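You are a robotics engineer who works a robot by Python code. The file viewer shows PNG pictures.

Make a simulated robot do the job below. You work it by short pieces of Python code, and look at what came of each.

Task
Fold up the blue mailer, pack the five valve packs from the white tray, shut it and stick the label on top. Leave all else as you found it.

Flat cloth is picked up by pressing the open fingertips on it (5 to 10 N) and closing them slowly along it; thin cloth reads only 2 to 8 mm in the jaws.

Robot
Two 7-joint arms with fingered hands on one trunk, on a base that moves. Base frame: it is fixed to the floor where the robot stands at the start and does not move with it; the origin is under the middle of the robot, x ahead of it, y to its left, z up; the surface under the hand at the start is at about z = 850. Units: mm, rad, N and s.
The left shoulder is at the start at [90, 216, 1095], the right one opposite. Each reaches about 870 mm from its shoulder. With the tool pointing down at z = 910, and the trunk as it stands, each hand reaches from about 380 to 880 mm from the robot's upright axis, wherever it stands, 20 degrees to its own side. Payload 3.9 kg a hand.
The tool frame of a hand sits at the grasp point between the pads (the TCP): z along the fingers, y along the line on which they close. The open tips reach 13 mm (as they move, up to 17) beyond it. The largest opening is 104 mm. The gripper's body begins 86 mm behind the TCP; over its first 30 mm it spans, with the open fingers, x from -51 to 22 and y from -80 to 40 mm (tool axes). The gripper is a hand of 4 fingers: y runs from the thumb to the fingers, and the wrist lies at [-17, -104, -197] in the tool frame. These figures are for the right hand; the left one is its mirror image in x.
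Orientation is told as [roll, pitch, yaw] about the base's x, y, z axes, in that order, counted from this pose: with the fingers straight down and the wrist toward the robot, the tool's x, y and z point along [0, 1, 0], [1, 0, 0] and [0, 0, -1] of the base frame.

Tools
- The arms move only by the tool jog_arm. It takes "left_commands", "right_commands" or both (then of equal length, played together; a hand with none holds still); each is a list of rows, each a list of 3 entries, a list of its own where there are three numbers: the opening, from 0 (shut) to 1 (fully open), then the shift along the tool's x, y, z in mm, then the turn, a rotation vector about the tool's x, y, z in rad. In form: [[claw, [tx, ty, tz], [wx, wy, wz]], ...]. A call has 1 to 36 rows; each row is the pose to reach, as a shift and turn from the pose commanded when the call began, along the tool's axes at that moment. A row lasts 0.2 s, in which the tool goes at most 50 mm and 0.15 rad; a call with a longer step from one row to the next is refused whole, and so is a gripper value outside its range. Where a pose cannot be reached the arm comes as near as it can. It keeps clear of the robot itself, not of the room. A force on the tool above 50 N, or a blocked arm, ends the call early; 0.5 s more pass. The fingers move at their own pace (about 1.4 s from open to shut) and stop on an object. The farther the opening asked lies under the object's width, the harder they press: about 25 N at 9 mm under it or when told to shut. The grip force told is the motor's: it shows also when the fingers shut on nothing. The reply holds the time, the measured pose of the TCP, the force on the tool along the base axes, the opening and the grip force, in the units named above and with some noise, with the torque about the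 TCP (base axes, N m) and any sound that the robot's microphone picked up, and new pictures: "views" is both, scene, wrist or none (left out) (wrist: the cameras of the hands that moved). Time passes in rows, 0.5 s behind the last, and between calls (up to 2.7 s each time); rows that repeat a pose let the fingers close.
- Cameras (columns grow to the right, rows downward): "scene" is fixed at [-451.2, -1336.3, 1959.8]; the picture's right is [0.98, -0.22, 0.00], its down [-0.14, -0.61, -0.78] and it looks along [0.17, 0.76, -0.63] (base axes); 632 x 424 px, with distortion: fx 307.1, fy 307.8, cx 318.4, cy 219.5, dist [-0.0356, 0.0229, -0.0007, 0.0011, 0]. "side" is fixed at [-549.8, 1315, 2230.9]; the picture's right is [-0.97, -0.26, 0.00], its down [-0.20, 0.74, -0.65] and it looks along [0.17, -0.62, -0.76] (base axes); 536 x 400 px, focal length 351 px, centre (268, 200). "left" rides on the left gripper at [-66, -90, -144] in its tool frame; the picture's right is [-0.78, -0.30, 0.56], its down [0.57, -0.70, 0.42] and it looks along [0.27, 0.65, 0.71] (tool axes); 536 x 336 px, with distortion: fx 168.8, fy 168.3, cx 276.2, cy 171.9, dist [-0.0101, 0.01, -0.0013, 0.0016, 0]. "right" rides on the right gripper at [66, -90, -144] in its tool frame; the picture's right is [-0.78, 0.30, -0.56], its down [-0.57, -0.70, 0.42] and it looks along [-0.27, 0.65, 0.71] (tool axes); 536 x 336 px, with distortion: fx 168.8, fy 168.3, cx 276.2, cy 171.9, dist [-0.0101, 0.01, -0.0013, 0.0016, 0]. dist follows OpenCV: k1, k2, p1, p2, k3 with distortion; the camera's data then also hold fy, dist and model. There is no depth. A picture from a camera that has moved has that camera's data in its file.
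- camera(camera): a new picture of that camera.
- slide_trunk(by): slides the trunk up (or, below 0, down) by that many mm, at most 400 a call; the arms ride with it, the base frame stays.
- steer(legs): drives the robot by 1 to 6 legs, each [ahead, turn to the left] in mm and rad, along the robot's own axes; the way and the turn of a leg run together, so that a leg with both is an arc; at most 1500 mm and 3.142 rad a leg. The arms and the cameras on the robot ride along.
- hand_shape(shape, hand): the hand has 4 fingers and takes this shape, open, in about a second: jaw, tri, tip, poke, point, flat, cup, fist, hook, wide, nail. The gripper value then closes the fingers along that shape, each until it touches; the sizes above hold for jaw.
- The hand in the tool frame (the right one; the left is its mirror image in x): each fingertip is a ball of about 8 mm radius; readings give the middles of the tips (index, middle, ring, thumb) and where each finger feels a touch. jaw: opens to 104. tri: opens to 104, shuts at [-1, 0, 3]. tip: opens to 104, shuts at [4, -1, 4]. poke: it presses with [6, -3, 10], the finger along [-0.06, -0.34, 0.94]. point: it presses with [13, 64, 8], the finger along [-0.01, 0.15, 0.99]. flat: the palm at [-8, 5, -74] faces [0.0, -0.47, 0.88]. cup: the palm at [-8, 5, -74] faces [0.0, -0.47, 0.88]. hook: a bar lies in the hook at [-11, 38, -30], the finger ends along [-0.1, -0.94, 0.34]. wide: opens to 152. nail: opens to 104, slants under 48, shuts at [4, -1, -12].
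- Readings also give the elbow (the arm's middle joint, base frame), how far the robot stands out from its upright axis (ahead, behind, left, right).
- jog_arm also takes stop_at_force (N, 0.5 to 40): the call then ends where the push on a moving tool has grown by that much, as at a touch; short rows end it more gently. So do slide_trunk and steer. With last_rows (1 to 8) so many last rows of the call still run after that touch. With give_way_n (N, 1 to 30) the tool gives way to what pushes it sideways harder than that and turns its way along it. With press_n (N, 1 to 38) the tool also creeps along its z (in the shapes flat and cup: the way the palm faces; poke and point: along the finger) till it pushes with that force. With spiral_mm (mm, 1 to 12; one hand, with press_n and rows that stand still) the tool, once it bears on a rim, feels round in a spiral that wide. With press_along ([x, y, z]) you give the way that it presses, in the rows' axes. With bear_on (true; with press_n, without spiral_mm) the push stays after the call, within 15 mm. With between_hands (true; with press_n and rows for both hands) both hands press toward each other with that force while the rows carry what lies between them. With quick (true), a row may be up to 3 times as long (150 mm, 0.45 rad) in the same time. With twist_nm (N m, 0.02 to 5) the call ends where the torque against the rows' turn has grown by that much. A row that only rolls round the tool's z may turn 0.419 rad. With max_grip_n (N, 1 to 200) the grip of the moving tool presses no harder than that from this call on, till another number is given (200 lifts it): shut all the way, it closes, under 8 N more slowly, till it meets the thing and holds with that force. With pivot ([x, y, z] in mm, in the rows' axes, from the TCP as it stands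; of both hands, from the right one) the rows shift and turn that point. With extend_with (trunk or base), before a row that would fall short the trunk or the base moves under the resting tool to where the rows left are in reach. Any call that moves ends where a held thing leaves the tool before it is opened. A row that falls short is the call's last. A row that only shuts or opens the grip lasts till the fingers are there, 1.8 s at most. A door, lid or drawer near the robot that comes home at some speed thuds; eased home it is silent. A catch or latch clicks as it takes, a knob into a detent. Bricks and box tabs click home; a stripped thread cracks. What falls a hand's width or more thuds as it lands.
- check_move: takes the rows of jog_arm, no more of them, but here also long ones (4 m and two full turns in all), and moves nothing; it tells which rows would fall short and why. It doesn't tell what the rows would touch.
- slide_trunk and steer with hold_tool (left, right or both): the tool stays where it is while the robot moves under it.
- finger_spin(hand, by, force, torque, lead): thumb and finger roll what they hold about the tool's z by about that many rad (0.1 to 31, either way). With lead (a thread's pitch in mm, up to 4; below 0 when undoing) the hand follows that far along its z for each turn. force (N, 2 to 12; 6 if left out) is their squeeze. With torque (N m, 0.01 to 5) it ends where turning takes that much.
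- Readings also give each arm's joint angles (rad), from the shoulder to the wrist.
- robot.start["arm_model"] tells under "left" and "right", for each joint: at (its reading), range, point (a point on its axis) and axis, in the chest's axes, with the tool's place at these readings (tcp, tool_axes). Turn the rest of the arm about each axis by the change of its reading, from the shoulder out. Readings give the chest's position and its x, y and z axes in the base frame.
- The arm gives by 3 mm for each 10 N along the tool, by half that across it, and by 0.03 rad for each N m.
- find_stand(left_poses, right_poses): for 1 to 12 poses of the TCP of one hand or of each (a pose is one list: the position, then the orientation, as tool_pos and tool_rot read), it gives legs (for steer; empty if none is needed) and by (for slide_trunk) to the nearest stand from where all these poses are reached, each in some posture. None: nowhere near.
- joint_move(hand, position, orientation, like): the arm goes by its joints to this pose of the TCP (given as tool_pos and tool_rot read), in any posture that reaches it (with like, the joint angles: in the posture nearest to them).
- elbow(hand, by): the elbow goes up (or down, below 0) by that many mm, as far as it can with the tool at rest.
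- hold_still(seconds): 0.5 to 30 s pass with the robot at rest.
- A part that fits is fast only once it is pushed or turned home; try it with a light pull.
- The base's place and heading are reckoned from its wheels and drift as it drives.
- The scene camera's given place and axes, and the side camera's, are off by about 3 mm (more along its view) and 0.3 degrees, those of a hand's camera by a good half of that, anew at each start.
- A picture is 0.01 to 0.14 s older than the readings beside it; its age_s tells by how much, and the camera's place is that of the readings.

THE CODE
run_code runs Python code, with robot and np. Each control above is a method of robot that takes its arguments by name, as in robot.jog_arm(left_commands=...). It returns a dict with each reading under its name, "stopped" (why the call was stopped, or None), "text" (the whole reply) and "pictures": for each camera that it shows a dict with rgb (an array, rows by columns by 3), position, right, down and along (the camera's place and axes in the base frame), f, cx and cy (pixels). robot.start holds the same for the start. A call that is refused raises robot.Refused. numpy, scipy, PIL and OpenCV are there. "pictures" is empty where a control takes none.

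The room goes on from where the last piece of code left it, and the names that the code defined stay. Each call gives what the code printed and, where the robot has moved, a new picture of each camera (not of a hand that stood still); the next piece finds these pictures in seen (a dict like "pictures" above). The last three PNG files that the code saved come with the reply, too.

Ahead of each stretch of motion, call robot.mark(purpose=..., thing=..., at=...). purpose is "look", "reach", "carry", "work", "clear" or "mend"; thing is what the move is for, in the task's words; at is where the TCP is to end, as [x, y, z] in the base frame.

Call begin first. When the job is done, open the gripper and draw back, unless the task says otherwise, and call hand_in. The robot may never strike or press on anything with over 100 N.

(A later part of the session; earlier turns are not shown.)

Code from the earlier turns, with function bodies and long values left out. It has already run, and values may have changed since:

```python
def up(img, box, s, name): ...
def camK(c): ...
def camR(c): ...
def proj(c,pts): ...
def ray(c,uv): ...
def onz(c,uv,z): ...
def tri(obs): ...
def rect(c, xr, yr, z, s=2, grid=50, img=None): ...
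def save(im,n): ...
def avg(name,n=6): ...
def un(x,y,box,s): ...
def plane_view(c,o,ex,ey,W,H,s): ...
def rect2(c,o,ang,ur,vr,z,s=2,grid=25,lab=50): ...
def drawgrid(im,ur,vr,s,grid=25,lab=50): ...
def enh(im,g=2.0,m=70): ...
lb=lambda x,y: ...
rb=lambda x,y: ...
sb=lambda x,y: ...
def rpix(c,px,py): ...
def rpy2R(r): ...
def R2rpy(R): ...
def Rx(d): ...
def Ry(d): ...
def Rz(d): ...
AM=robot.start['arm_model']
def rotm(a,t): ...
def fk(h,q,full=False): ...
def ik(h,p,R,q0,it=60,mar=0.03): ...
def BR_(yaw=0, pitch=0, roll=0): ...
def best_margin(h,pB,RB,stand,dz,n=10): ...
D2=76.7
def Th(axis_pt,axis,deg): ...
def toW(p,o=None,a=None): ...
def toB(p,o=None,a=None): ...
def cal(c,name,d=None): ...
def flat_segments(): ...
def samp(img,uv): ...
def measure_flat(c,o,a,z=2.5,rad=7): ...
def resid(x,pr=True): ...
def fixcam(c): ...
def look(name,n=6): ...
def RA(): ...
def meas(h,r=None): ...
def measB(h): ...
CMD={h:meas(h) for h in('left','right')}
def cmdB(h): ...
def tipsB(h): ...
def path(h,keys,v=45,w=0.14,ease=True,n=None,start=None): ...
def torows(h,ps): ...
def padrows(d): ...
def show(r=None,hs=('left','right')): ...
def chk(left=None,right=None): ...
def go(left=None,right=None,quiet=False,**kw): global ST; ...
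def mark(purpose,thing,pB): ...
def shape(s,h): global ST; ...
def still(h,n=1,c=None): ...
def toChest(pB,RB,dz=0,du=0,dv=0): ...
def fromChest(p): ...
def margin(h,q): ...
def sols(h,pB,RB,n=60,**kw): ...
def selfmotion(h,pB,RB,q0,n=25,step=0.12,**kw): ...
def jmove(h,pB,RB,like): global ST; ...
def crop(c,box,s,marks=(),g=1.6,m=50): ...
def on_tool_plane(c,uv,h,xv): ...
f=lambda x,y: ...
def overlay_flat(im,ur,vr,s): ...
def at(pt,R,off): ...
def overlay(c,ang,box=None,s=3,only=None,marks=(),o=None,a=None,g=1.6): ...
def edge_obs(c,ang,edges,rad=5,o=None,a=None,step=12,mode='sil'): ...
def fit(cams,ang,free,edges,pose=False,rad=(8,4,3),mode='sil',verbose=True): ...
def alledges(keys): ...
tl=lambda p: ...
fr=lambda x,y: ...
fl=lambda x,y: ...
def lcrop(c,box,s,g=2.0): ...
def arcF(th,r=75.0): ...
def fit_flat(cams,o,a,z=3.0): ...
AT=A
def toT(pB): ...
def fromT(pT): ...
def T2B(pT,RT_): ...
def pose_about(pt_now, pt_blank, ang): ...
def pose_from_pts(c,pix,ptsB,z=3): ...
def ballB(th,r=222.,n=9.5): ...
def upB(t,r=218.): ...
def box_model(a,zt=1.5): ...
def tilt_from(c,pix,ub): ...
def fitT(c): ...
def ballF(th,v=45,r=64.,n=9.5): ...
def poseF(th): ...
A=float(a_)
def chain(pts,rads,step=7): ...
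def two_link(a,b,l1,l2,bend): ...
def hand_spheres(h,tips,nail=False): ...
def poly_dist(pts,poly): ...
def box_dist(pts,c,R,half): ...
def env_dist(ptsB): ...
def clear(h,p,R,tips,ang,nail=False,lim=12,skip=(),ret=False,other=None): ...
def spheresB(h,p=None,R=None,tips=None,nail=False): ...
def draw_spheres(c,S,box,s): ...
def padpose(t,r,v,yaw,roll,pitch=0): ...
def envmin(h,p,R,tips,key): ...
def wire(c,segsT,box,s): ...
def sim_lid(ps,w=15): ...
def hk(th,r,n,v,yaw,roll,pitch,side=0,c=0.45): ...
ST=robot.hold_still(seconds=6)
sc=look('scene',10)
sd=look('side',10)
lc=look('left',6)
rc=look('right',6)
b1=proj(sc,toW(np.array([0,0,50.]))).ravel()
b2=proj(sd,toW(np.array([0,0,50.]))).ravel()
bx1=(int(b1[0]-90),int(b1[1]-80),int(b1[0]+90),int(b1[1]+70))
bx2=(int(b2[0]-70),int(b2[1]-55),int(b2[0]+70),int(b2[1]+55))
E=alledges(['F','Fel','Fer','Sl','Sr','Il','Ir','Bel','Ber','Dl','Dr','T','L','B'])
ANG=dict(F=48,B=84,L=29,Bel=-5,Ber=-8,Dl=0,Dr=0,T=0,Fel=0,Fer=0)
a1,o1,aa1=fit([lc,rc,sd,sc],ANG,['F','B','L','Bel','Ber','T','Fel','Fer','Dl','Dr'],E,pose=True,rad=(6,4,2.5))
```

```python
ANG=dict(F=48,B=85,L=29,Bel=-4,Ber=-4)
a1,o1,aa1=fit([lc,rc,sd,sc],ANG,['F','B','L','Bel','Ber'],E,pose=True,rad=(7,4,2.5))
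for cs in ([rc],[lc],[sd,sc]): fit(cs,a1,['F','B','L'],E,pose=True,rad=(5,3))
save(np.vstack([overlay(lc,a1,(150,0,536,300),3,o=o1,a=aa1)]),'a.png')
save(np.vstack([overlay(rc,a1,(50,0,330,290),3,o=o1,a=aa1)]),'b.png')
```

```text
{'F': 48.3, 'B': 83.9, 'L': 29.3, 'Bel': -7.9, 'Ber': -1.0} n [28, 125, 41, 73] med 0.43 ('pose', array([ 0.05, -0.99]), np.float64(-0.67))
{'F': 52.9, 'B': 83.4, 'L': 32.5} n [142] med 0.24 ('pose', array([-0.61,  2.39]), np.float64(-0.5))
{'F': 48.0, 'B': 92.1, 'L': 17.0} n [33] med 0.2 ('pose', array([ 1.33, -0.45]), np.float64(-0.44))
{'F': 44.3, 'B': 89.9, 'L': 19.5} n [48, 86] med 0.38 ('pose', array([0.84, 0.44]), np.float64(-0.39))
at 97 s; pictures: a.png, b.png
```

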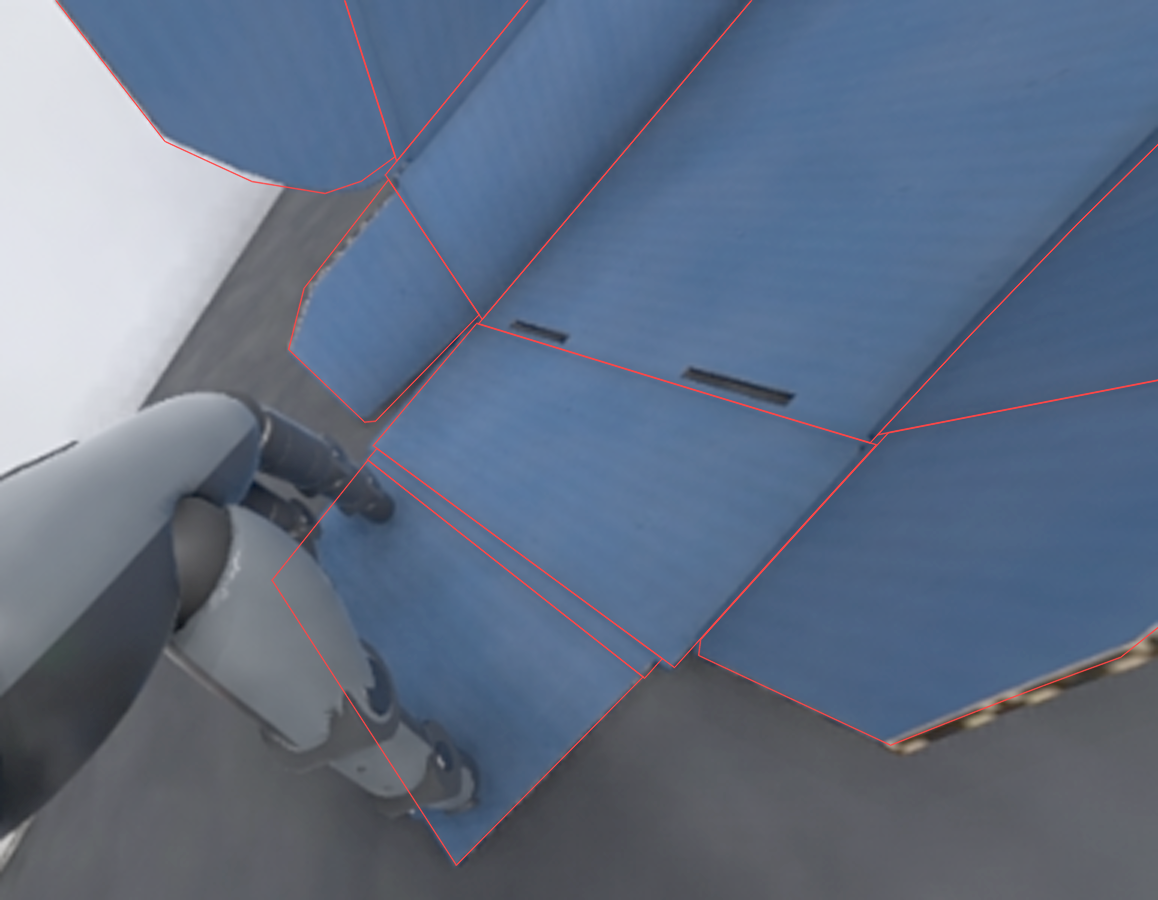

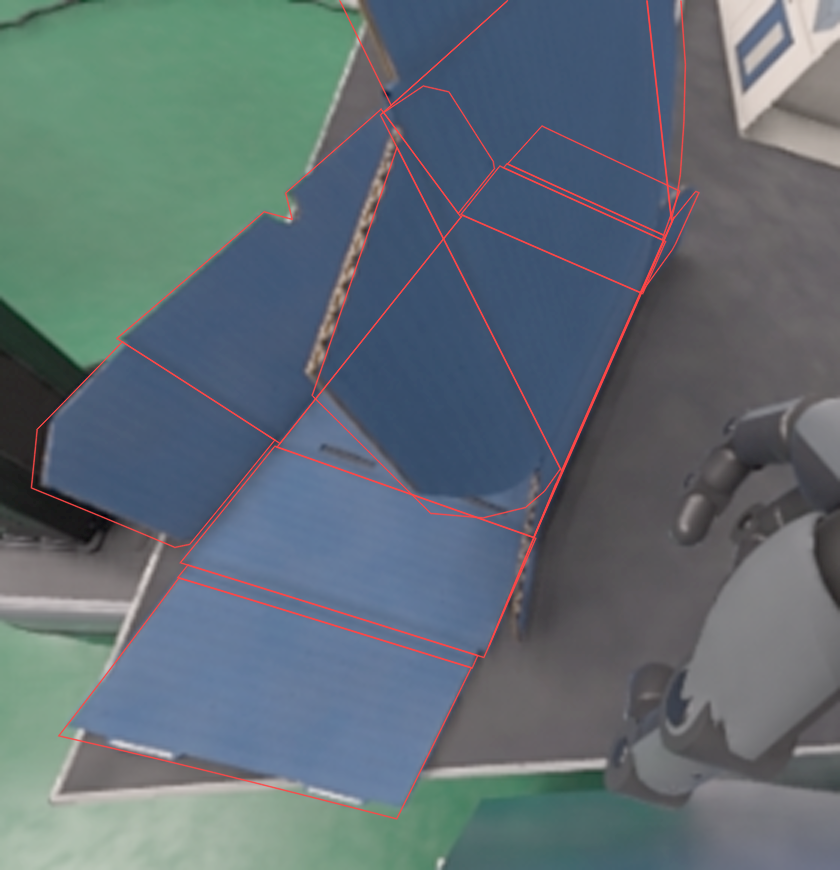

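```python
CMD['right']=meas('right')
O=toW(np.array([0.7,0.5,0]))[:2].copy(); A=A-np.radians(0.45); dA=np.degrees(AT-A)
ANG=dict(F=48,B=88,L=21,Bel=-5,Ber=-5)
print(O,np.degrees(A),dA,toT(np.array([[0,0,0],[-70.8,-276.5,0],[70.8,-276.5,0]])))
save(crop(sc,(0,0,632,424),2.5),'a.png'); save(crop(sd,(0,0,536,400),2.5),'b.png')
print(ST['text'])
```

```text
[ 507.17 -458.83] -34.93033530014384 17.486108106932694 [[ -41.07  -46.98    0.  ]
 [-191.68 -289.43    0.  ]
 [ -56.62 -331.98    0.  ]]
clock: 94.7
left_tool_pos: [640.3, -259.3, 862.7]
left_tool_rot: [-0.005, -0.024, -0.935]
left_force: [-0.4, 1.3, 8.3]
left_torque: [-0.08, 0.04, -0.03]
left_opening: 87.4
left_finger_force: 0.0
left_shape: nail
left_fingertips: [[-11.2, 49.0, 4.5], [10.9, -4.0, -45.4], [30.3, -7.9, -53.7], [-0.9, -56.7, 0.8]]
left_touch: [[-15.1, 53.4, 10.9], -, -, [-2.5, -61.7, 8.3]]
left_joint angles: [1.044, 1.121, -1.468, 1.955, 0.733, -0.635, 0.859]
left_elbow: [471.3, 150.1, 1169.8]
right_tool_pos: [518.3, -694.2, 984.5]
right_tool_rot: [0.248, 0.193, 0.831]
right_force: [0.7, -0.4, 0.0]
right_torque: [0.01, 0.0, 0.02]
right_opening: 46.2
right_finger_force: 0.1
right_shape: nail
right_fingertips: [[10.5, 29.6, -10.6], [-11.0, -4.1, -46.0], [-29.5, -6.8, -54.4], [1.2, -31.7, -13.2]]
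right_joint angles: [0.887, 0.932, -0.429, 1.18, 1.588, -1.735, -0.77]
right_elbow: [197.0, -657.8, 1136.6]
right joints allow a turn about the tool's z of: [3.491, -0.524]
trunk travel left (down, up): [-659.0, 281.0]
robot x, y, heading: [59.3, -168.6, -0.34]
stands out: [684.0, 241.0, 508.0, 490.0]
chest position: [61.2, -168.5, 1205.8]
chest axes: [[0.943, -0.3327, 0.001], [0.3327, 0.943, 0.0], [-0.001, 0.0003, 1.0]]
stops so far: 2, the hardest at 52 N
at 97 s; pictures: a.png, b.png
```

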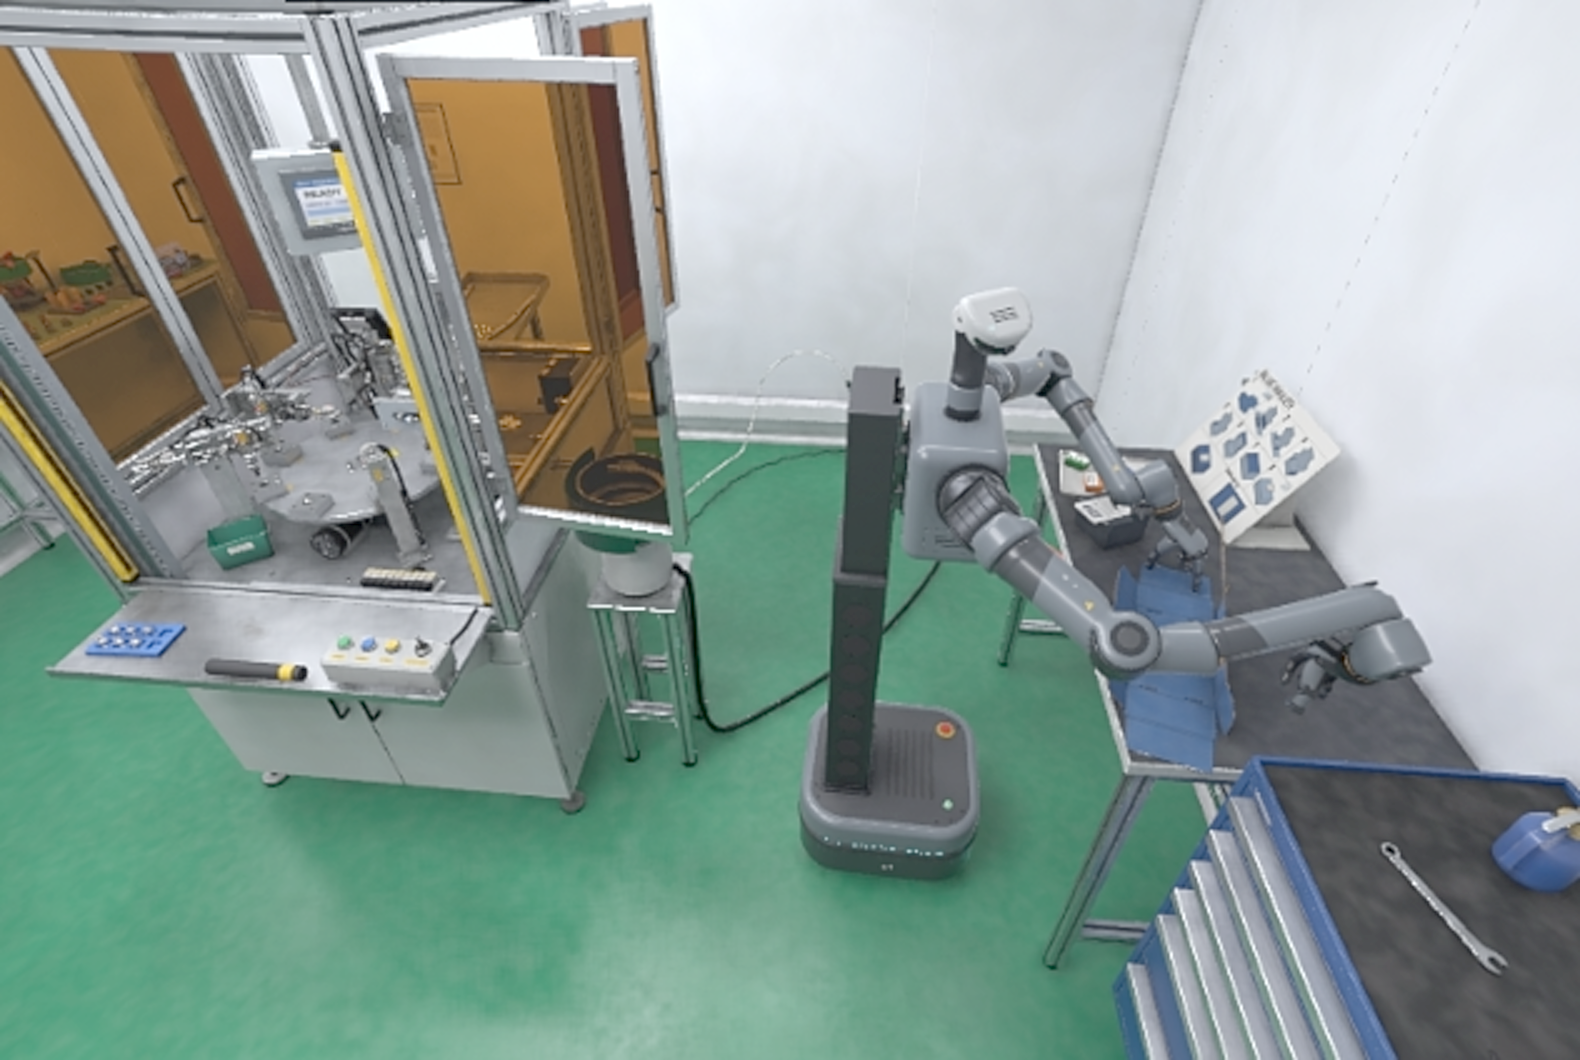

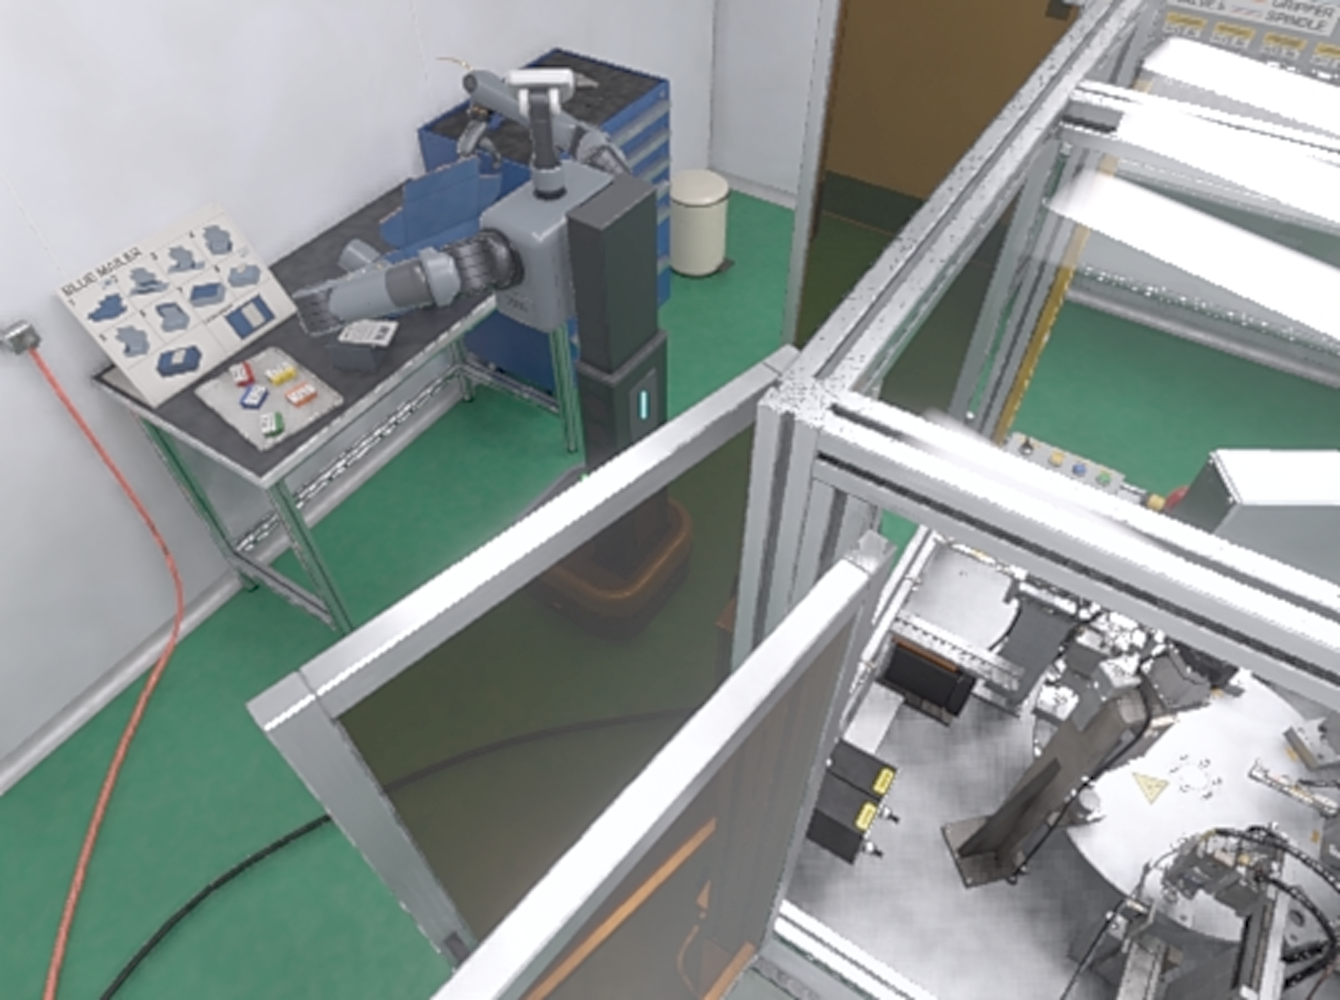

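```python
np.set_printoptions(precision=2,suppress=True,linewidth=200)
print(AM['left']['_rg'].T); print(AM['right']['_rg'].T)
TIP={'nail1':[[12,58.6,3],[-11.6,-3.9,-46],[-30,-8,-54],[0,-60,1]],'nail45':[[10,29.5,-11.7],[-11.6,-3.9,-46],[-30,-8,-54],[1.6,-33,-13.7]],'nail56':[[9.5,35.8,-5.6],[-11.6,-3.9,-46],[-30,-8,-54],[0.7,-38,-7.3]],
     'jaw1':[[12,59,3],[-11,60,4],[-35,60,0],[0,-60,1]],'jaw0':[[7,8,4],[-11,8,4],[-30,8,0],[0,-9,3]]}
def tp(k,h): return np.array(TIP[k],float)*[1 if h=='right' else -1,1,1]
def jaw(c,h): 
    t=np.array(TIP['jaw0'],float)*(1-c)+np.array(TIP['jaw1'],float)*c; return t*[1 if h=='right' else -1,1,1]
for yaw in (-90,-75,-60):
    print('left yaw',yaw); sols('left',np.array([15,40,12.]),BR_(yaw),40)
    print(clear('left',np.array([15,40,12.]),BR_(yaw),tp('nail1','left'),dict(F=143,B=80,L=15),nail=True,skip=('base','table'),lim=25))
for nm,p,R in [('roll start',(-20,-190,130),BR_(90)),('roll end',(-20,-120,25),BR_(90)),('hook',(-75,-255,10),BR_(55,-22)),('front wall',(-100,-60,70),BR_(30,-22)),('back ear',(90,-210,12),BR_(70,0))]:
    print(nm); sols('right',np.array(p,float),R,40)
```

```text
[[-1.15 -0.4  -2.57  0.03 -2.86 -2.01 -3.  ]
 [ 2.97  2.57  2.57  2.51  2.86  2.01  3.  ]]
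[[-1.15 -0.4  -2.57  0.03 -2.86 -2.01 -3.  ]
 [ 2.97  2.57  2.57  2.51  2.86  2.01  3.  ]]
left yaw -90
   (-1, -1) mg 0.89 [ 1.27  0.49 -1.34  1.36  1.88 -0.95 -0.93] elbow [-248.  337.  301.]
   (1, -1) mg 0.77 [ 1.43  0.46 -1.8   1.04 -0.59  0.85  1.65] elbow [-235.  323.  333.]
wrist/Dl:-1 wrist/L:8 index/F:9 thumb_tip/Sl:12 wrist/T:15 thumb/F:15 index_tip/F:18
left yaw -75
   (-1, -1) mg 0.98 [ 1.42  0.58 -1.59  1.52  1.88 -0.63 -0.57] elbow [-247.  351.  347.]
   (1, -1) mg 0.93 [ 1.34  0.54 -1.64  1.16 -0.91  0.71  2.05] elbow [-250.  349.  319.]
thumb/F:0 thumb/Fel:11 thumb_tip/F:11 thumb_tip/Sl:14 palm/L:18 thumb_tip/Fel:19 ring/L:21
left yaw -60
   (-1, -1) mg 0.86 [ 1.19  0.61 -1.41  1.66  1.32 -0.71 -0.04] elbow [-272.  374.  291.]
   (1, -1) mg 0.64 [ 1.49  0.59 -1.86  1.31 -0.86  0.44  2.36] elbow [-246.  351.  361.]
thumb/F:-12 thumb_tip/F:2 thumb/Fel:13 palm/L:15 ring/L:16 thumb_tip/Fel:18 ring/B:20
roll start
   (-1, -1) mg 0.41 [ 0.21  1.78 -0.3   2.11  2.25 -0.96 -0.98] elbow [-292. -475.  415.]
   (-1, 1) mg 0.15 [-1.    2.04  0.83  1.99  2.48 -0.85 -1.15] elbow [-284. -449.  468.]
   (1, -1) mg 0.64 [ 0.81  1.83 -1.19  1.87 -0.68  0.92  1.69] elbow [-282. -468.  429.]
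   (1, 1) mg 0.49 [ 0.07  1.09  0.09  1.75 -1.44  1.52  2.04] elbow [-292. -449.  227.]
roll end
   (-1, -1) mg 0.44 [ 1.64  1.51 -2.06  2.07  2.3  -0.48 -1.07] elbow [-197. -410.  449.]
   (-1, 1) mg 0.11 [ 1.89 -0.25  2.45  1.73 -1.18 -1.6  -2.48] elbow [-185.    7.  398.]
   (1, -1) mg 0.78 [ 0.39  1.36 -0.73  1.73 -1.18  0.92  1.96] elbow [-247. -453.  298.]
   (1, 1) mg 0.00 [ 1.88 -0.31  2.56  2.08  2.03  1.65  0.33] elbow [-197.   18.  387.]
hook
   (-1, -1) mg 0.40 [-0.71  2.08 -0.22  1.91 -2.25 -0.64 -2.6 ] elbow [-293. -456.  465.]
   (-1, 1) mg 0.25 [-0.45  0.21  0.54  2.26  1.33 -1.39 -0.99] elbow [-494. -311.   96.]
   (1, -1) mg 0.27 [-0.79  2.24 -0.35  2.24  1.4   0.75 -0.07] elbow [-270. -431.  487.]
   (1, 1) mg 0.61 [-0.54  0.45  0.47  1.88 -1.53  1.17  1.82] elbow [-499. -373.  129.]
front wall
   (-1, 1) mg 0.06 [ 2.9   2.4   2.35  2.46 -0.6  -0.76  1.56] elbow [-348. -473.  308.]
   (1, 1) mg 0.00 [-0.57  0.34  0.02  2.51 -2.64  0.89  3.  ] elbow [-519. -337.  116.]
back ear
   (-1, -1) mg 0.79 [ 0.66  1.47 -0.96  1.73  1.97 -0.74 -0.81] elbow [-227. -447.  345.]
   (-1, 1) mg 0.58 [ 0.2   0.73  0.04  1.7   1.22 -1.43 -0.79] elbow [-273. -374.  152.]
   (1, -1) mg 1.09 [ 0.81  1.47 -1.34  1.42 -0.68  0.71  1.76] elbow [-217. -440.  351.]
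   (1, 1) mg 0.30 [ 1.51 -0.1   2.23  1.7   2.25  1.68  0.73] elbow [-144.  -55.  313.]
at 97 s; pictures: none, as the robot has not moved
```

```python
ims=[]
for h in ('left','right'):
    q=np.array(ST[h+'_joint angles']); p,R,pts,axs=fk(h,q,True); P=np.array([fromChest(x) for x in pts]); 
    C=RA().T@np.array(ST['chest axes']).T; ax=axs@C.T
    pm,Rm=measB(h); print(h,'pts',P.round(0).tolist(),'\n axes',ax.round(2).tolist(),'\n in tool',((P[4:]-pm)@Rm).round(0).tolist())
    w=P[5]
    for c,s in ((sc,8),(sd,10)):
        b=proj(c,toW(w)).ravel(); r=40 if s==8 else 32; bx=(int(b[0]-r),int(b[1]-r),int(b[0]+r),int(b[1]+r))
        mk=[w]+[w+ax[5]*d for d in(-50,50)]+[P[6]]+[P[6]+ax[6]*d for d in(-100,-50,50,100)]
        ims.append(crop(c,bx,s,mk))
save(np.vstack([np.hstack(ims[:2]),np.hstack(ims[2:])]),'a.png')
```

```text
left pts [[-506.0, 149.0, 356.0], [-506.0, 218.0, 366.0], [-476.0, 299.0, 356.0], [-380.0, 476.0, 320.0], [-294.0, 423.0, 269.0], [-104.0, 291.0, 208.0], [-71.0, 279.0, 165.0]] 
 axes [[0.26, -0.92, -0.3], [0.55, -0.11, 0.83], [-0.35, -0.93, 0.11], [-0.47, 0.08, -0.88], [-0.62, 0.68, 0.39], [-0.77, -0.43, -0.47], [-0.59, 0.2, 0.78]] 
 in tool [[80.0, -326.0, -265.0], [16.0, -105.0, -198.0], [16.0, -72.0, -154.0]]
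right pts [[-424.0, -146.0, 356.0], [-390.0, -207.0, 363.0], [-321.0, -252.0, 336.0], [-143.0, -338.0, 286.0], [-33.0, -314.0, 303.0], [198.0, -262.0, 338.0], [190.0, -236.0, 290.0]] 
 axes [[0.25, -0.92, 0.3], [-0.55, -0.39, -0.74], [0.79, -0.52, -0.31], [-0.01, -0.53, 0.85], [0.86, 0.42, 0.28], [0.5, -0.73, -0.47], [-0.14, 0.46, -0.87]] 
 in tool [[188.0, -179.0, -93.0], [-15.0, -105.0, -196.0], [-16.0, -72.0, -153.0]]
at 97 s; pictures: a.png
```

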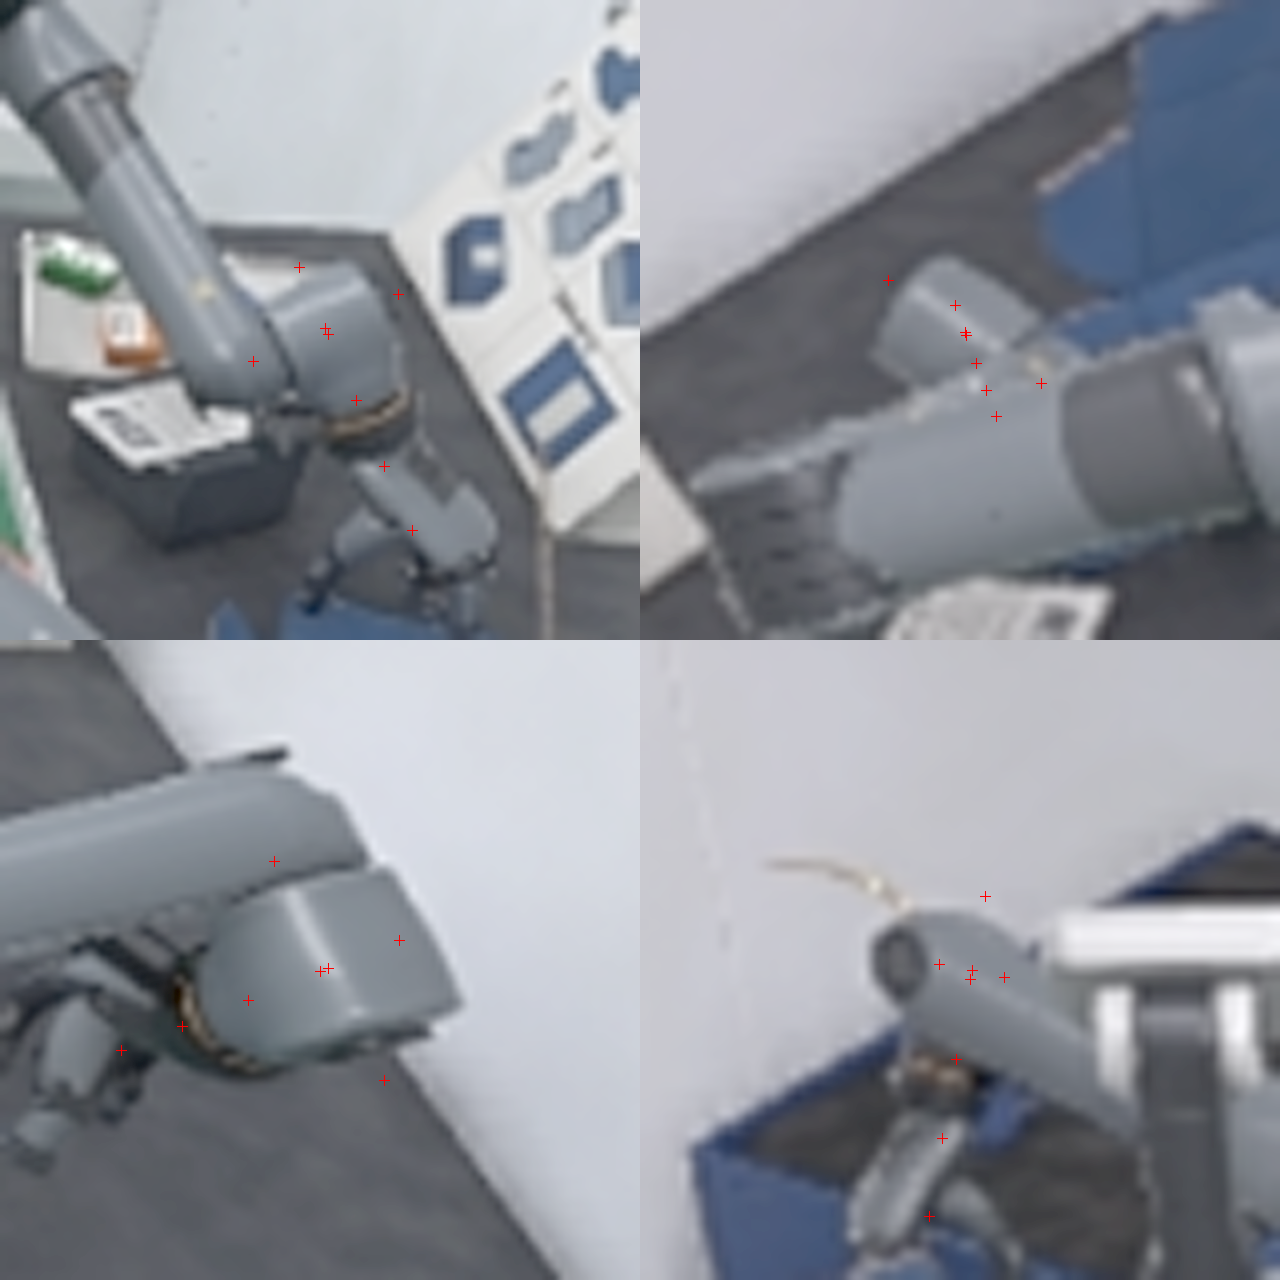

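```python
def arm_spheres(h,q,dz=0):
    p,R,pts,axs=fk(h,q,True); P=np.array([fromChest(x) for x in pts])+[0,0,dz]; ax=axs@(RA().T@np.array(ST['chest axes']).T).T
    S=chain([P[3],P[4],P[5]+ax[5]*50],[50,40,30],15)+chain([P[5]-ax[5]*5,P[5]+ax[5]*50],[40,30],10)+chain([P[2],P[3]],[55,50],20)
    return np.array(S)
def track(h,rows,ang,tipf,nail=False,q=None,dz=0,skip=(),lim=12,other=None,every=1):
    q=np.array(ST[h+'_joint angles']) if q is None else q
    for i,(p,R,c) in enumerate(rows):
        pc,Rc=toChest(p,R,dz=dz); q,ep,er=ik(h,pc,Rc,q,60,0.05)
        if i%every and i!=len(rows)-1: continue
        an_=ang(i) if callable(ang) else ang
        S=arm_spheres(h,q,dz); P,_=box_model(an_); D={k:(poly_dist(S[:,:3],v)-1.5-S[:,3]).min() for k,v in P.items()}; D.update({k:(v-S[:,3]).min() for k,v in env_dist(S[:,:3]).items()})
        if other is not None: D['other']=(np.linalg.norm(S[:,None,:3]-other[None,:,:3],axis=2)-other[None,:,3]-S[:,None,3]).min()
        k=min(D,key=D.get)
        print(i,p.round(0),'q',q.round(1),'err %.0f'%ep if ep>1 else '','arm/%s:%.0f'%(k,D[k]) if D[k]<40 else '','|',clear(h,p,R,tipf(c,h),an_,nail=nail,skip=skip,lim=lim,other=other))
    return q
def nailt(c,h):
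    cs=[0,0.45,0.56,1]; I=np.array([[7,7,-12],[10,29.5,-11.7],[9.5,35.8,-5.6],[12,58.6,3]]); T_=np.array([[2,-9,-13],[1.6,-33,-13.7],[0.7,-38,-7.3],[0,-60,1]])
    f=lambda M:[np.interp(c,cs,M[:,k]) for k in range(3)]
    return np.array([f(I),[-11.6,-3.9,-46],[-30,-8,-54],f(T_)])*[1 if h=='right' else -1,1,1]
pl,Rl=measB('left')
rowsL=path('left',[((-35,150,50),BR_(-55),1),((-45,70,35),BR_(-88),1),((-20,45,26),BR_(-90),1),((18,40,22),BR_(-90),1)],start=(pl+[0,0,67],Rl,1))
qL=track('left',rowsL,ANG,jaw,dz=70,lim=20)
print(clear('left',*rowsL[-1][:2],jaw(1,'left'),dict(F=143,B=79,L=19),lim=25))
```

```text
0 [ -9. 230.  76.] q [ 1.1  1.1 -1.5  1.9  0.8 -0.6  0.8]   | 
1 [-17. 212.  69.] q [ 1.1  1.1 -1.5  1.9  0.8 -0.5  0.7]   | 
2 [-24. 193.  62.] q [ 1.1  1.1 -1.6  1.9  0.9 -0.5  0.5]   | 
3 [-29. 174.  57.] q [ 1.2  1.  -1.7  1.9  1.1 -0.4  0.3]   | 
4 [-34. 156.  51.] q [ 1.3  1.  -1.7  1.9  1.2 -0.4  0.1]   | 
5 [-37. 138.  47.] q [ 1.3  0.9 -1.7  1.9  1.5 -0.4 -0.1]   | 
6 [-40. 121.  45.] q [ 1.3  0.9 -1.7  1.8  1.7 -0.5 -0.4]   | 
7 [-43. 104.  42.] q [ 1.3  0.8 -1.7  1.8  1.8 -0.5 -0.6]   | 
8 [-45.  85.  38.] q [ 1.3  0.7 -1.6  1.7  1.9 -0.6 -0.8]   | 
9 [-39.  59.  32.] q [ 1.3  0.6 -1.6  1.6  1.9 -0.7 -0.9]  arm/Dl:25 | middle_tip/base:17 index_tip/base:18 wrist/Dl:18 thumb_tip/Sl:19 thumb_tip/base:19 middle_tip/table:20
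10 [-3. 42. 23.] q [ 1.3  0.5 -1.5  1.3  2.  -0.8 -1. ]  arm/Dl:-15 | wrist/Dl:-22 wrist/L:-13 wrist/T:-8 middle_tip/base:8 palm/L:8 index_tip/base:10 thumb_tip/base:11
11 [18. 40. 22.] q [ 1.3  0.4 -1.5  1.2  2.  -0.9 -1.1]  arm/Dl:-26 | wrist/Dl:-42 wrist/L:-29 wrist/T:-12 palm/L:-11 ring/L:7 middle_tip/base:7 index_tip/base:8
wrist/Dl:-8 wrist/L:0 wrist/T:5 middle_tip/base:7 index_tip/base:8 thumb_tip/base:10 middle_tip/table:10
at 97 s; pictures: none, as the robot has not moved
```

```python
IX1=np.array([12,58.6,3.])
def ballFr(th,v=-70,r=65.):
    t=np.radians(th)
    face=np.array([-D2-r*np.cos(t)-9.5*np.sin(t),v,1.5+r*np.sin(t)-9.5*np.cos(t)])
    edge=np.array([-D2-75.5*np.cos(t)-9.5,v,1.5+75.5*np.sin(t)-10])
    w=np.clip((th-75)/15,0,1); return face*w+edge*(1-w)
RF=BR_(80)
def pFr(th,**k): return (at(ballFr(th,**k),RF,IX1),RF,1.)
pr,Rr=measB('right')
st=pFr(48)[0]+[-10,0,0]
rowsR=path('right',[((120,-255,195),BR_(82,5,5),0.45),((30,-255,160),RF,0.7),((-90,-170,105),RF,1),(st+[-3,-3,25],RF,1),(st,RF,1)],start=(pr+[0,0,70],Rr,0.45))
a_=dict(ANG); qR=track('right',rowsR,a_,nailt,nail=True,dz=70,lim=20)
oth=spheresB('left',*rowsL[-1][:2],tips=jaw(1,'left')); oth[:,2]-=10
for th in (48,60,75,90,105,120,135,143):
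    p,R,c=pFr(th); print(th,end=' '); qR=track('right',[(p,R,c)],dict(F=th,B=79,L=19),nailt,nail=True,dz=70,lim=15,q=qR,other=oth)
```

```text
0 [ 142. -208.  204.] q [ 0.8  1.  -0.4  1.2  1.6 -1.7 -0.8]   | 
1 [ 128. -249.  198.] q [ 0.7  1.1 -0.3  1.4  1.7 -1.6 -0.9]   | 
2 [  93. -255.  185.] q [ 0.4  1.2 -0.1  1.6  1.7 -1.5 -0.9]   | 
3 [  52. -255.  169.] q [ 0.1  1.2 -0.   1.8  1.8 -1.4 -0.9]   | index/Dr:14 index_tip/Dr:16
4 [  11. -252.  152.] q [-0.1  1.3  0.1  2.   1.8 -1.3 -0.9]   | 
5 [ -23. -230.  137.] q [-0.2  1.2  0.2  2.1  1.7 -1.2 -0.8]   | 
6 [ -54. -201.  122.] q [-0.3  1.2  0.1  2.2  1.6 -1.1 -0.7]   | 
7 [ -84. -174.  108.] q [-0.4  1.2  0.1  2.4  1.5 -1.  -0.6]   | 
8 [-120. -152.   95.] q [-0.4  1.2  0.   2.5  1.4 -1.  -0.5]   | 
9 [-148. -132.   72.] q [-0.4 -0.   0.1  2.5  0.7 -1.9 -1. ]   | index_tip/F:16
10 [-145. -130.   51.] q [-0.4 -0.   0.   2.4  0.6 -1.8 -1. ]   | index_tip/F:10 index/F:11 middle/F:13 middle/Fer:15 middle_tip/F:16 middle_tip/Fer:17
48 0 [-135. -130.   51.] q [-0.3 -0.   0.1  2.4  0.7 -1.8 -1. ]   | index_tip/F:-0 index/F:2 middle/F:14
60 0 [-122. -130.   60.] q [-0.3 -0.   0.1  2.4  0.7 -1.8 -1. ]   | index_tip/F:-0 index/F:2 middle/F:14
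75 0 [-104. -130.   67.] q [-0.2  0.   0.1  2.3  0.7 -1.9 -1. ]   | index_tip/F:-0 index/F:2 thumb_tip/Fer:13 middle/F:14
90 0 [ -85. -130.   70.] q [-0.1  0.   0.1  2.3  0.7 -1.9 -1. ]   | index_tip/F:-0 index/F:2 thumb_tip/Fer:10 middle/F:13
105 0 [ -67. -130.   70.] q [-0.1  0.   0.1  2.2  0.7 -1.9 -1. ]   | index_tip/F:-0 index/F:5 thumb_tip/Fer:9
120 0 [ -51. -130.   66.] q [-0.   0.1  0.2  2.2  0.7 -1.8 -1. ]   | index_tip/F:0 thumb_tip/Fer:8 index/F:9
135 0 [ -36. -130.   57.] q [ 0.   0.1  0.2  2.1  0.7 -1.8 -1. ]   | index_tip/F:-0 thumb_tip/Fer:7 index/F:12
143 0 [ -29. -130.   51.] q [ 0.   0.1  0.2  2.1  0.7 -1.8 -1. ]   | index_tip/F:-0 thumb_tip/Fer:6 index/F:14
at 97 s; pictures: none, as the robot has not moved
```

```python
RF=BR_(82,-4)
def pFr(th,**k): return (at(ballFr(th,v=-98,**k),RF,IX1),RF,1.)
DZ=110
st=pFr(48)[0]+[-7,0,0]
rowsR=path('right',[((120,-260,225),BR_(82,5,5),0.45),((30,-262,175),RF,0.7),((-90,-195,110),RF,1),(st+[-3,-3,25],RF,1),(st,RF,1)],start=(pr+[0,0,DZ],Rr,0.45))
qR=track('right',rowsR,ANG,nailt,nail=True,dz=DZ,lim=20)
for th in (48,60,75,90,105,120,135,143):
    p,R,c=pFr(th); print(th,end=' '); qR=track('right',[(p,R,c)],dict(F=th,B=79,L=19),nailt,nail=True,dz=DZ,lim=15,q=qR,other=oth)
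rowsL=path('left',[((-35,150,65),BR_(-55),1),((-45,70,38),BR_(-88),1),((-20,45,26),BR_(-90),1),((18,40,22),BR_(-90),1)],start=(pl+[0,0,DZ-3],Rl,1))
qL=track('left',rowsL+[(np.array([18,40,8.]),BR_(-90),1)],ANG,jaw,dz=DZ,lim=10,every=3)
```

```text
0 [ 142. -209.  242.] q [ 0.8  1.  -0.4  1.2  1.6 -1.7 -0.8]   | 
1 [ 130. -250.  232.] q [ 0.7  1.1 -0.3  1.3  1.7 -1.6 -0.9]   | 
2 [  98. -261.  212.] q [ 0.4  1.2 -0.2  1.5  1.7 -1.5 -0.9]   | 
3 [  59. -262.  191.] q [ 0.1  1.2 -0.   1.7  1.8 -1.4 -1. ]   | 
4 [  20. -261.  170.] q [-0.1  1.2  0.1  1.9  1.8 -1.3 -1. ]   | 
5 [ -17. -247.  150.] q [-0.2  1.2  0.1  2.   1.8 -1.2 -1. ]   | 
6 [ -50. -223.  133.] q [-0.3  1.2  0.1  2.1  1.7 -1.1 -0.9]   | 
7 [ -83. -199.  114.] q [-0.4  1.2  0.1  2.2  1.6 -1.  -0.9]   | 
8 [-118. -179.   96.] q [-0.5  1.1  0.   2.3  1.5 -0.9 -0.8]   | 
9 [-143. -160.   68.] q [-0.5  1.1 -0.1  2.4  1.3 -0.9 -0.8]   | index_tip/F:13
10 [-140. -158.   47.] q [-0.5  1.1 -0.2  2.3  1.3 -0.9 -0.8]   | index_tip/F:7 index/F:8 middle/Fer:13 middle_tip/Fer:14 middle/F:15 index_tip/Fer:17 index/Fer:18
48 0 [-133. -158.   47.] q [-0.4  1.1 -0.2  2.3  1.3 -0.9 -0.8]   | index_tip/F:-0 index/F:2 index_tip/Fer:13 middle/Fer:13 middle_tip/Fer:14 index/Fer:14
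60 0 [-120. -158.   56.] q [-0.4  1.1 -0.2  2.3  1.4 -0.9 -0.8]   | index_tip/F:-0 index/F:2 index_tip/Fer:12 middle/Fer:14 index/Fer:14 middle_tip/Fer:14
75 0 [-102. -158.   63.] q [-0.3  1.1 -0.2  2.2  1.4 -0.9 -0.8]   | index_tip/F:-0 index/F:2 index_tip/Fer:12 index/Fer:14 middle/Fer:14 middle_tip/Fer:15
90 0 [ -82. -158.   65.] q [-0.3  1.1 -0.2  2.2  1.4 -0.9 -0.8]   | index_tip/F:-0 index/F:2 index_tip/Fer:12 index/Fer:14 middle/Fer:14 middle_tip/Fer:15
105 0 [ -65. -158.   66.] q [-0.2  1.1 -0.2  2.1  1.4 -1.  -0.8]   | index_tip/F:-0 index/F:6 index_tip/Fer:12
120 0 [ -49. -158.   61.] q [-0.2  1.1 -0.2  2.1  1.5 -1.  -0.8]   | index_tip/F:0 index/F:9 index_tip/Fer:12
135 0 [ -34. -158.   53.] q [-0.1  1.  -0.3  2.   1.5 -1.  -0.9]   | index_tip/F:-0 index_tip/Fer:12 index/F:12
143 0 [ -27. -158.   47.] q [-0.1  1.  -0.3  2.   1.5 -1.  -0.9]   | index_tip/F:-0 index_tip/Fer:12 index/F:14
0 [ -9. 230. 113.] q [ 1.   1.1 -1.5  1.9  0.8 -0.6  0.8]   | 
3 [-29. 174.  77.] q [ 1.2  1.  -1.7  1.9  1.  -0.4  0.3]   | 
6 [-40. 121.  55.] q [ 1.3  0.8 -1.8  1.8  1.7 -0.4 -0.4]   | 
9 [-39.  59.  33.] q [ 1.2  0.6 -1.6  1.5  1.9 -0.7 -1. ]  arm/Dl:26 | 
12 [18. 40.  8.] q [ 1.2  0.3 -1.5  1.   2.  -0.9 -1.2]  arm/Dl:-40 | wrist/Dl:-43 wrist/L:-26 middle_tip/base:-7 palm/L:-6 index_tip/base:-6 wrist/T:-5 thumb_tip/base:-4
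at 97 s; pictures: none, as the robot has not moved
```

```python
mark('reach','blue mailer',(15,40,22))
ST=robot.slide_trunk(by=100)
shape('jaw','left')
for h in ('left','right'): CMD[h]=meas(h)
show()
rowsL=path('left',[((-35,150,62),BR_(-55),1),((-45,70,38),BR_(-88),1),((-25,46,27),BR_(-90),1),((-5,41,23),BR_(-90),1)],n=12)+path('left',[((16,40,20),BR_(-90),1)],n=3,ease=False,start=(np.array([-5,41,23.]),BR_(-90),1))
rowsR=path('right',[((120,-260,220),BR_(82,5,5),0.45),((30,-262,172),RF,0.7),((-90,-195,110),RF,1),(st+[-3,-3,25],RF,1),(st,RF,1)],n=15)
chk(rowsL,rowsR)
```

```text
left pos [ -5.64 240.42 107.7 ] rpy [ -0.11  -0.97 -18.64] cmd [ -5.64 240.42 107.7 ] F [-0.34  0.49 -0.3 ] T [-0.01, 0.02, -0.02] open 101.5 grip 0.1
   tips [[42.6, 211.1, 103.9], [50.7, 233.4, 104.4], [53.7, 256.3, 107.6], [-62.7, 259.2, 105.8]] q [1.037, 1.114, -1.473, 1.946, 0.723, -0.634, 0.862] elbow [-376.55  477.93  418.5 ]
right pos [ 145.27 -186.12  233.4 ] rpy [14.21 11.17 82.54] cmd [ 145.27 -186.12  233.4 ] F [0.35 0.37 0.5 ] T [-0.02, -0.02, -0.04] open 46.2 grip 0.0
   tips [[141.8, -153.9, 240.3], [167.6, -184.9, 275.3], [187.1, -189.4, 279.3], [143.6, -214.7, 252.4]] q [0.885, 0.934, -0.435, 1.18, 1.59, -1.73, -0.773] elbow [-141.15 -336.63  385.7 ]
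15 rows: every row is in reach
left fingertips at the last pose, as now bent (base frame): [[500.0, -472.0, 868.0], [519.0, -486.0, 868.0], [540.0, -495.0, 870.0], [576.0, -384.0, 871.0]]
right fingertips at the last pose, as now bent (base frame): [[313.0, -479.0, 910.0], [304.0, -520.0, 943.0], [315.0, -536.0, 950.0], [277.0, -531.0, 908.0]]
at 100 s; pictures: scene, right, left, side
```

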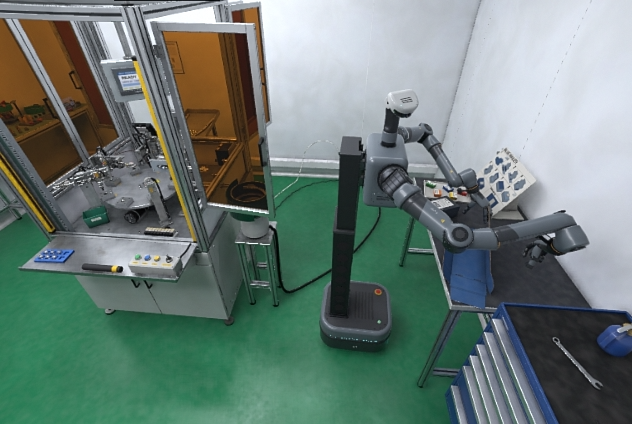

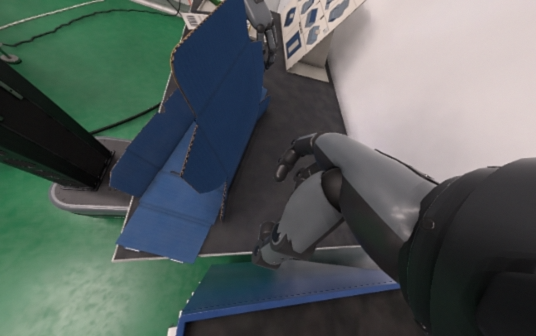

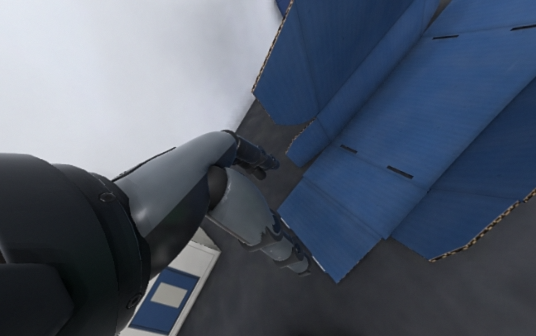

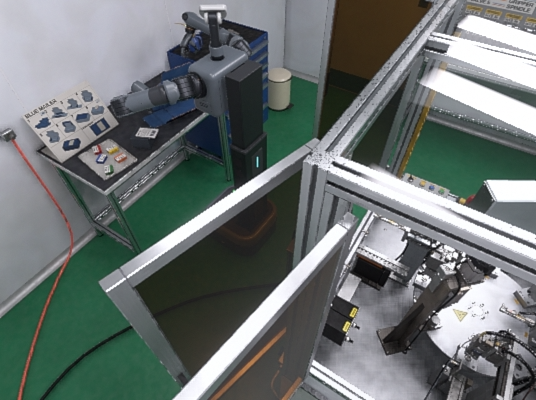

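```python
ok=True
for i,(p,R,c) in enumerate(rowsL[:10]):
    r=clear('left',p,R,jaw(1,'left'),ANG,lim=8,ret=True); 
    if r: print(i,r); ok=False
for i,(p,R,c) in enumerate(rowsR[:13]):
    r=clear('right',p,R,nailt(c,'right'),ANG,nail=True,lim=8,ret=True)
    if r: print('R',i,r); ok=False
if ok:
    go(rowsL,rowsR)
    lc=look('left',4); rc=look('right',4); sc=look('scene',6); sd=look('side',6)
    a1,o1,aa1=fit([lc,rc,sd,sc],dict(ANG,B=81,L=18),['F','B','L'],E,pose=True,rad=(7,4,2.5))
    save(np.hstack([overlay(lc,a1,(150,0,536,336),2,o=o1,a=aa1),overlay(rc,a1,(0,0,386,336),2,o=o1,a=aa1)]),'a.png')
    save(np.hstack([overlay(sc,a1,bx1,4,o=o1,a=aa1),overlay(sd,a1,bx2,6,o=o1,a=aa1)[:600]]),'b.png')
```

```text
left pos [14.02 39.72 22.3 ] rpy [  0.11  -0.11 -90.26] cmd [16. 40. 20.] F [0.15 0.84 0.4 ] T [0.01, -0.0, 0.02] open 102.6 grip 0.0
   tips [[1.5, -15.2, 17.6], [24.3, -19.6, 18.1], [48.9, -20.3, 21.2], [13.9, 99.8, 21.3]] q [1.211, 0.349, -1.463, 1.14, 1.963, -0.845, -1.11] elbow [-243.29  306.32  369.9 ]
right pos [-141.86 -157.46   46.5 ] rpy [-0.17 -4.24 81.8 ] cmd [-140.   -157.77   46.51] F [0.49 0.34 0.5 ] T [0.02, 0.05, -0.01] open 95.1 grip 0.1
   tips [[-145.6, -100.2, 47.1], [-132.2, -166.4, 92.1], [-114.4, -172.3, 100.3], [-150.5, -217.2, 41.1]] q [-0.508, 1.049, -0.12, 2.339, 1.311, -0.895, -0.801] elbow [-422.81 -471.25  323.9 ]
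  > left joints allow a turn about the tool's z of: [0.524, -0.349]
  > right joints allow a turn about the tool's z of: [1.571, -3.84]
{'F': 46.5, 'B': 81.2, 'L': 11.8} n [24, 51, 86, 109] med 0.62 ('pose', array([-2.85, -0.16]), np.float64(0.76))
at 105 s; pictures: scene, right, left, side, a.png, b.png
```

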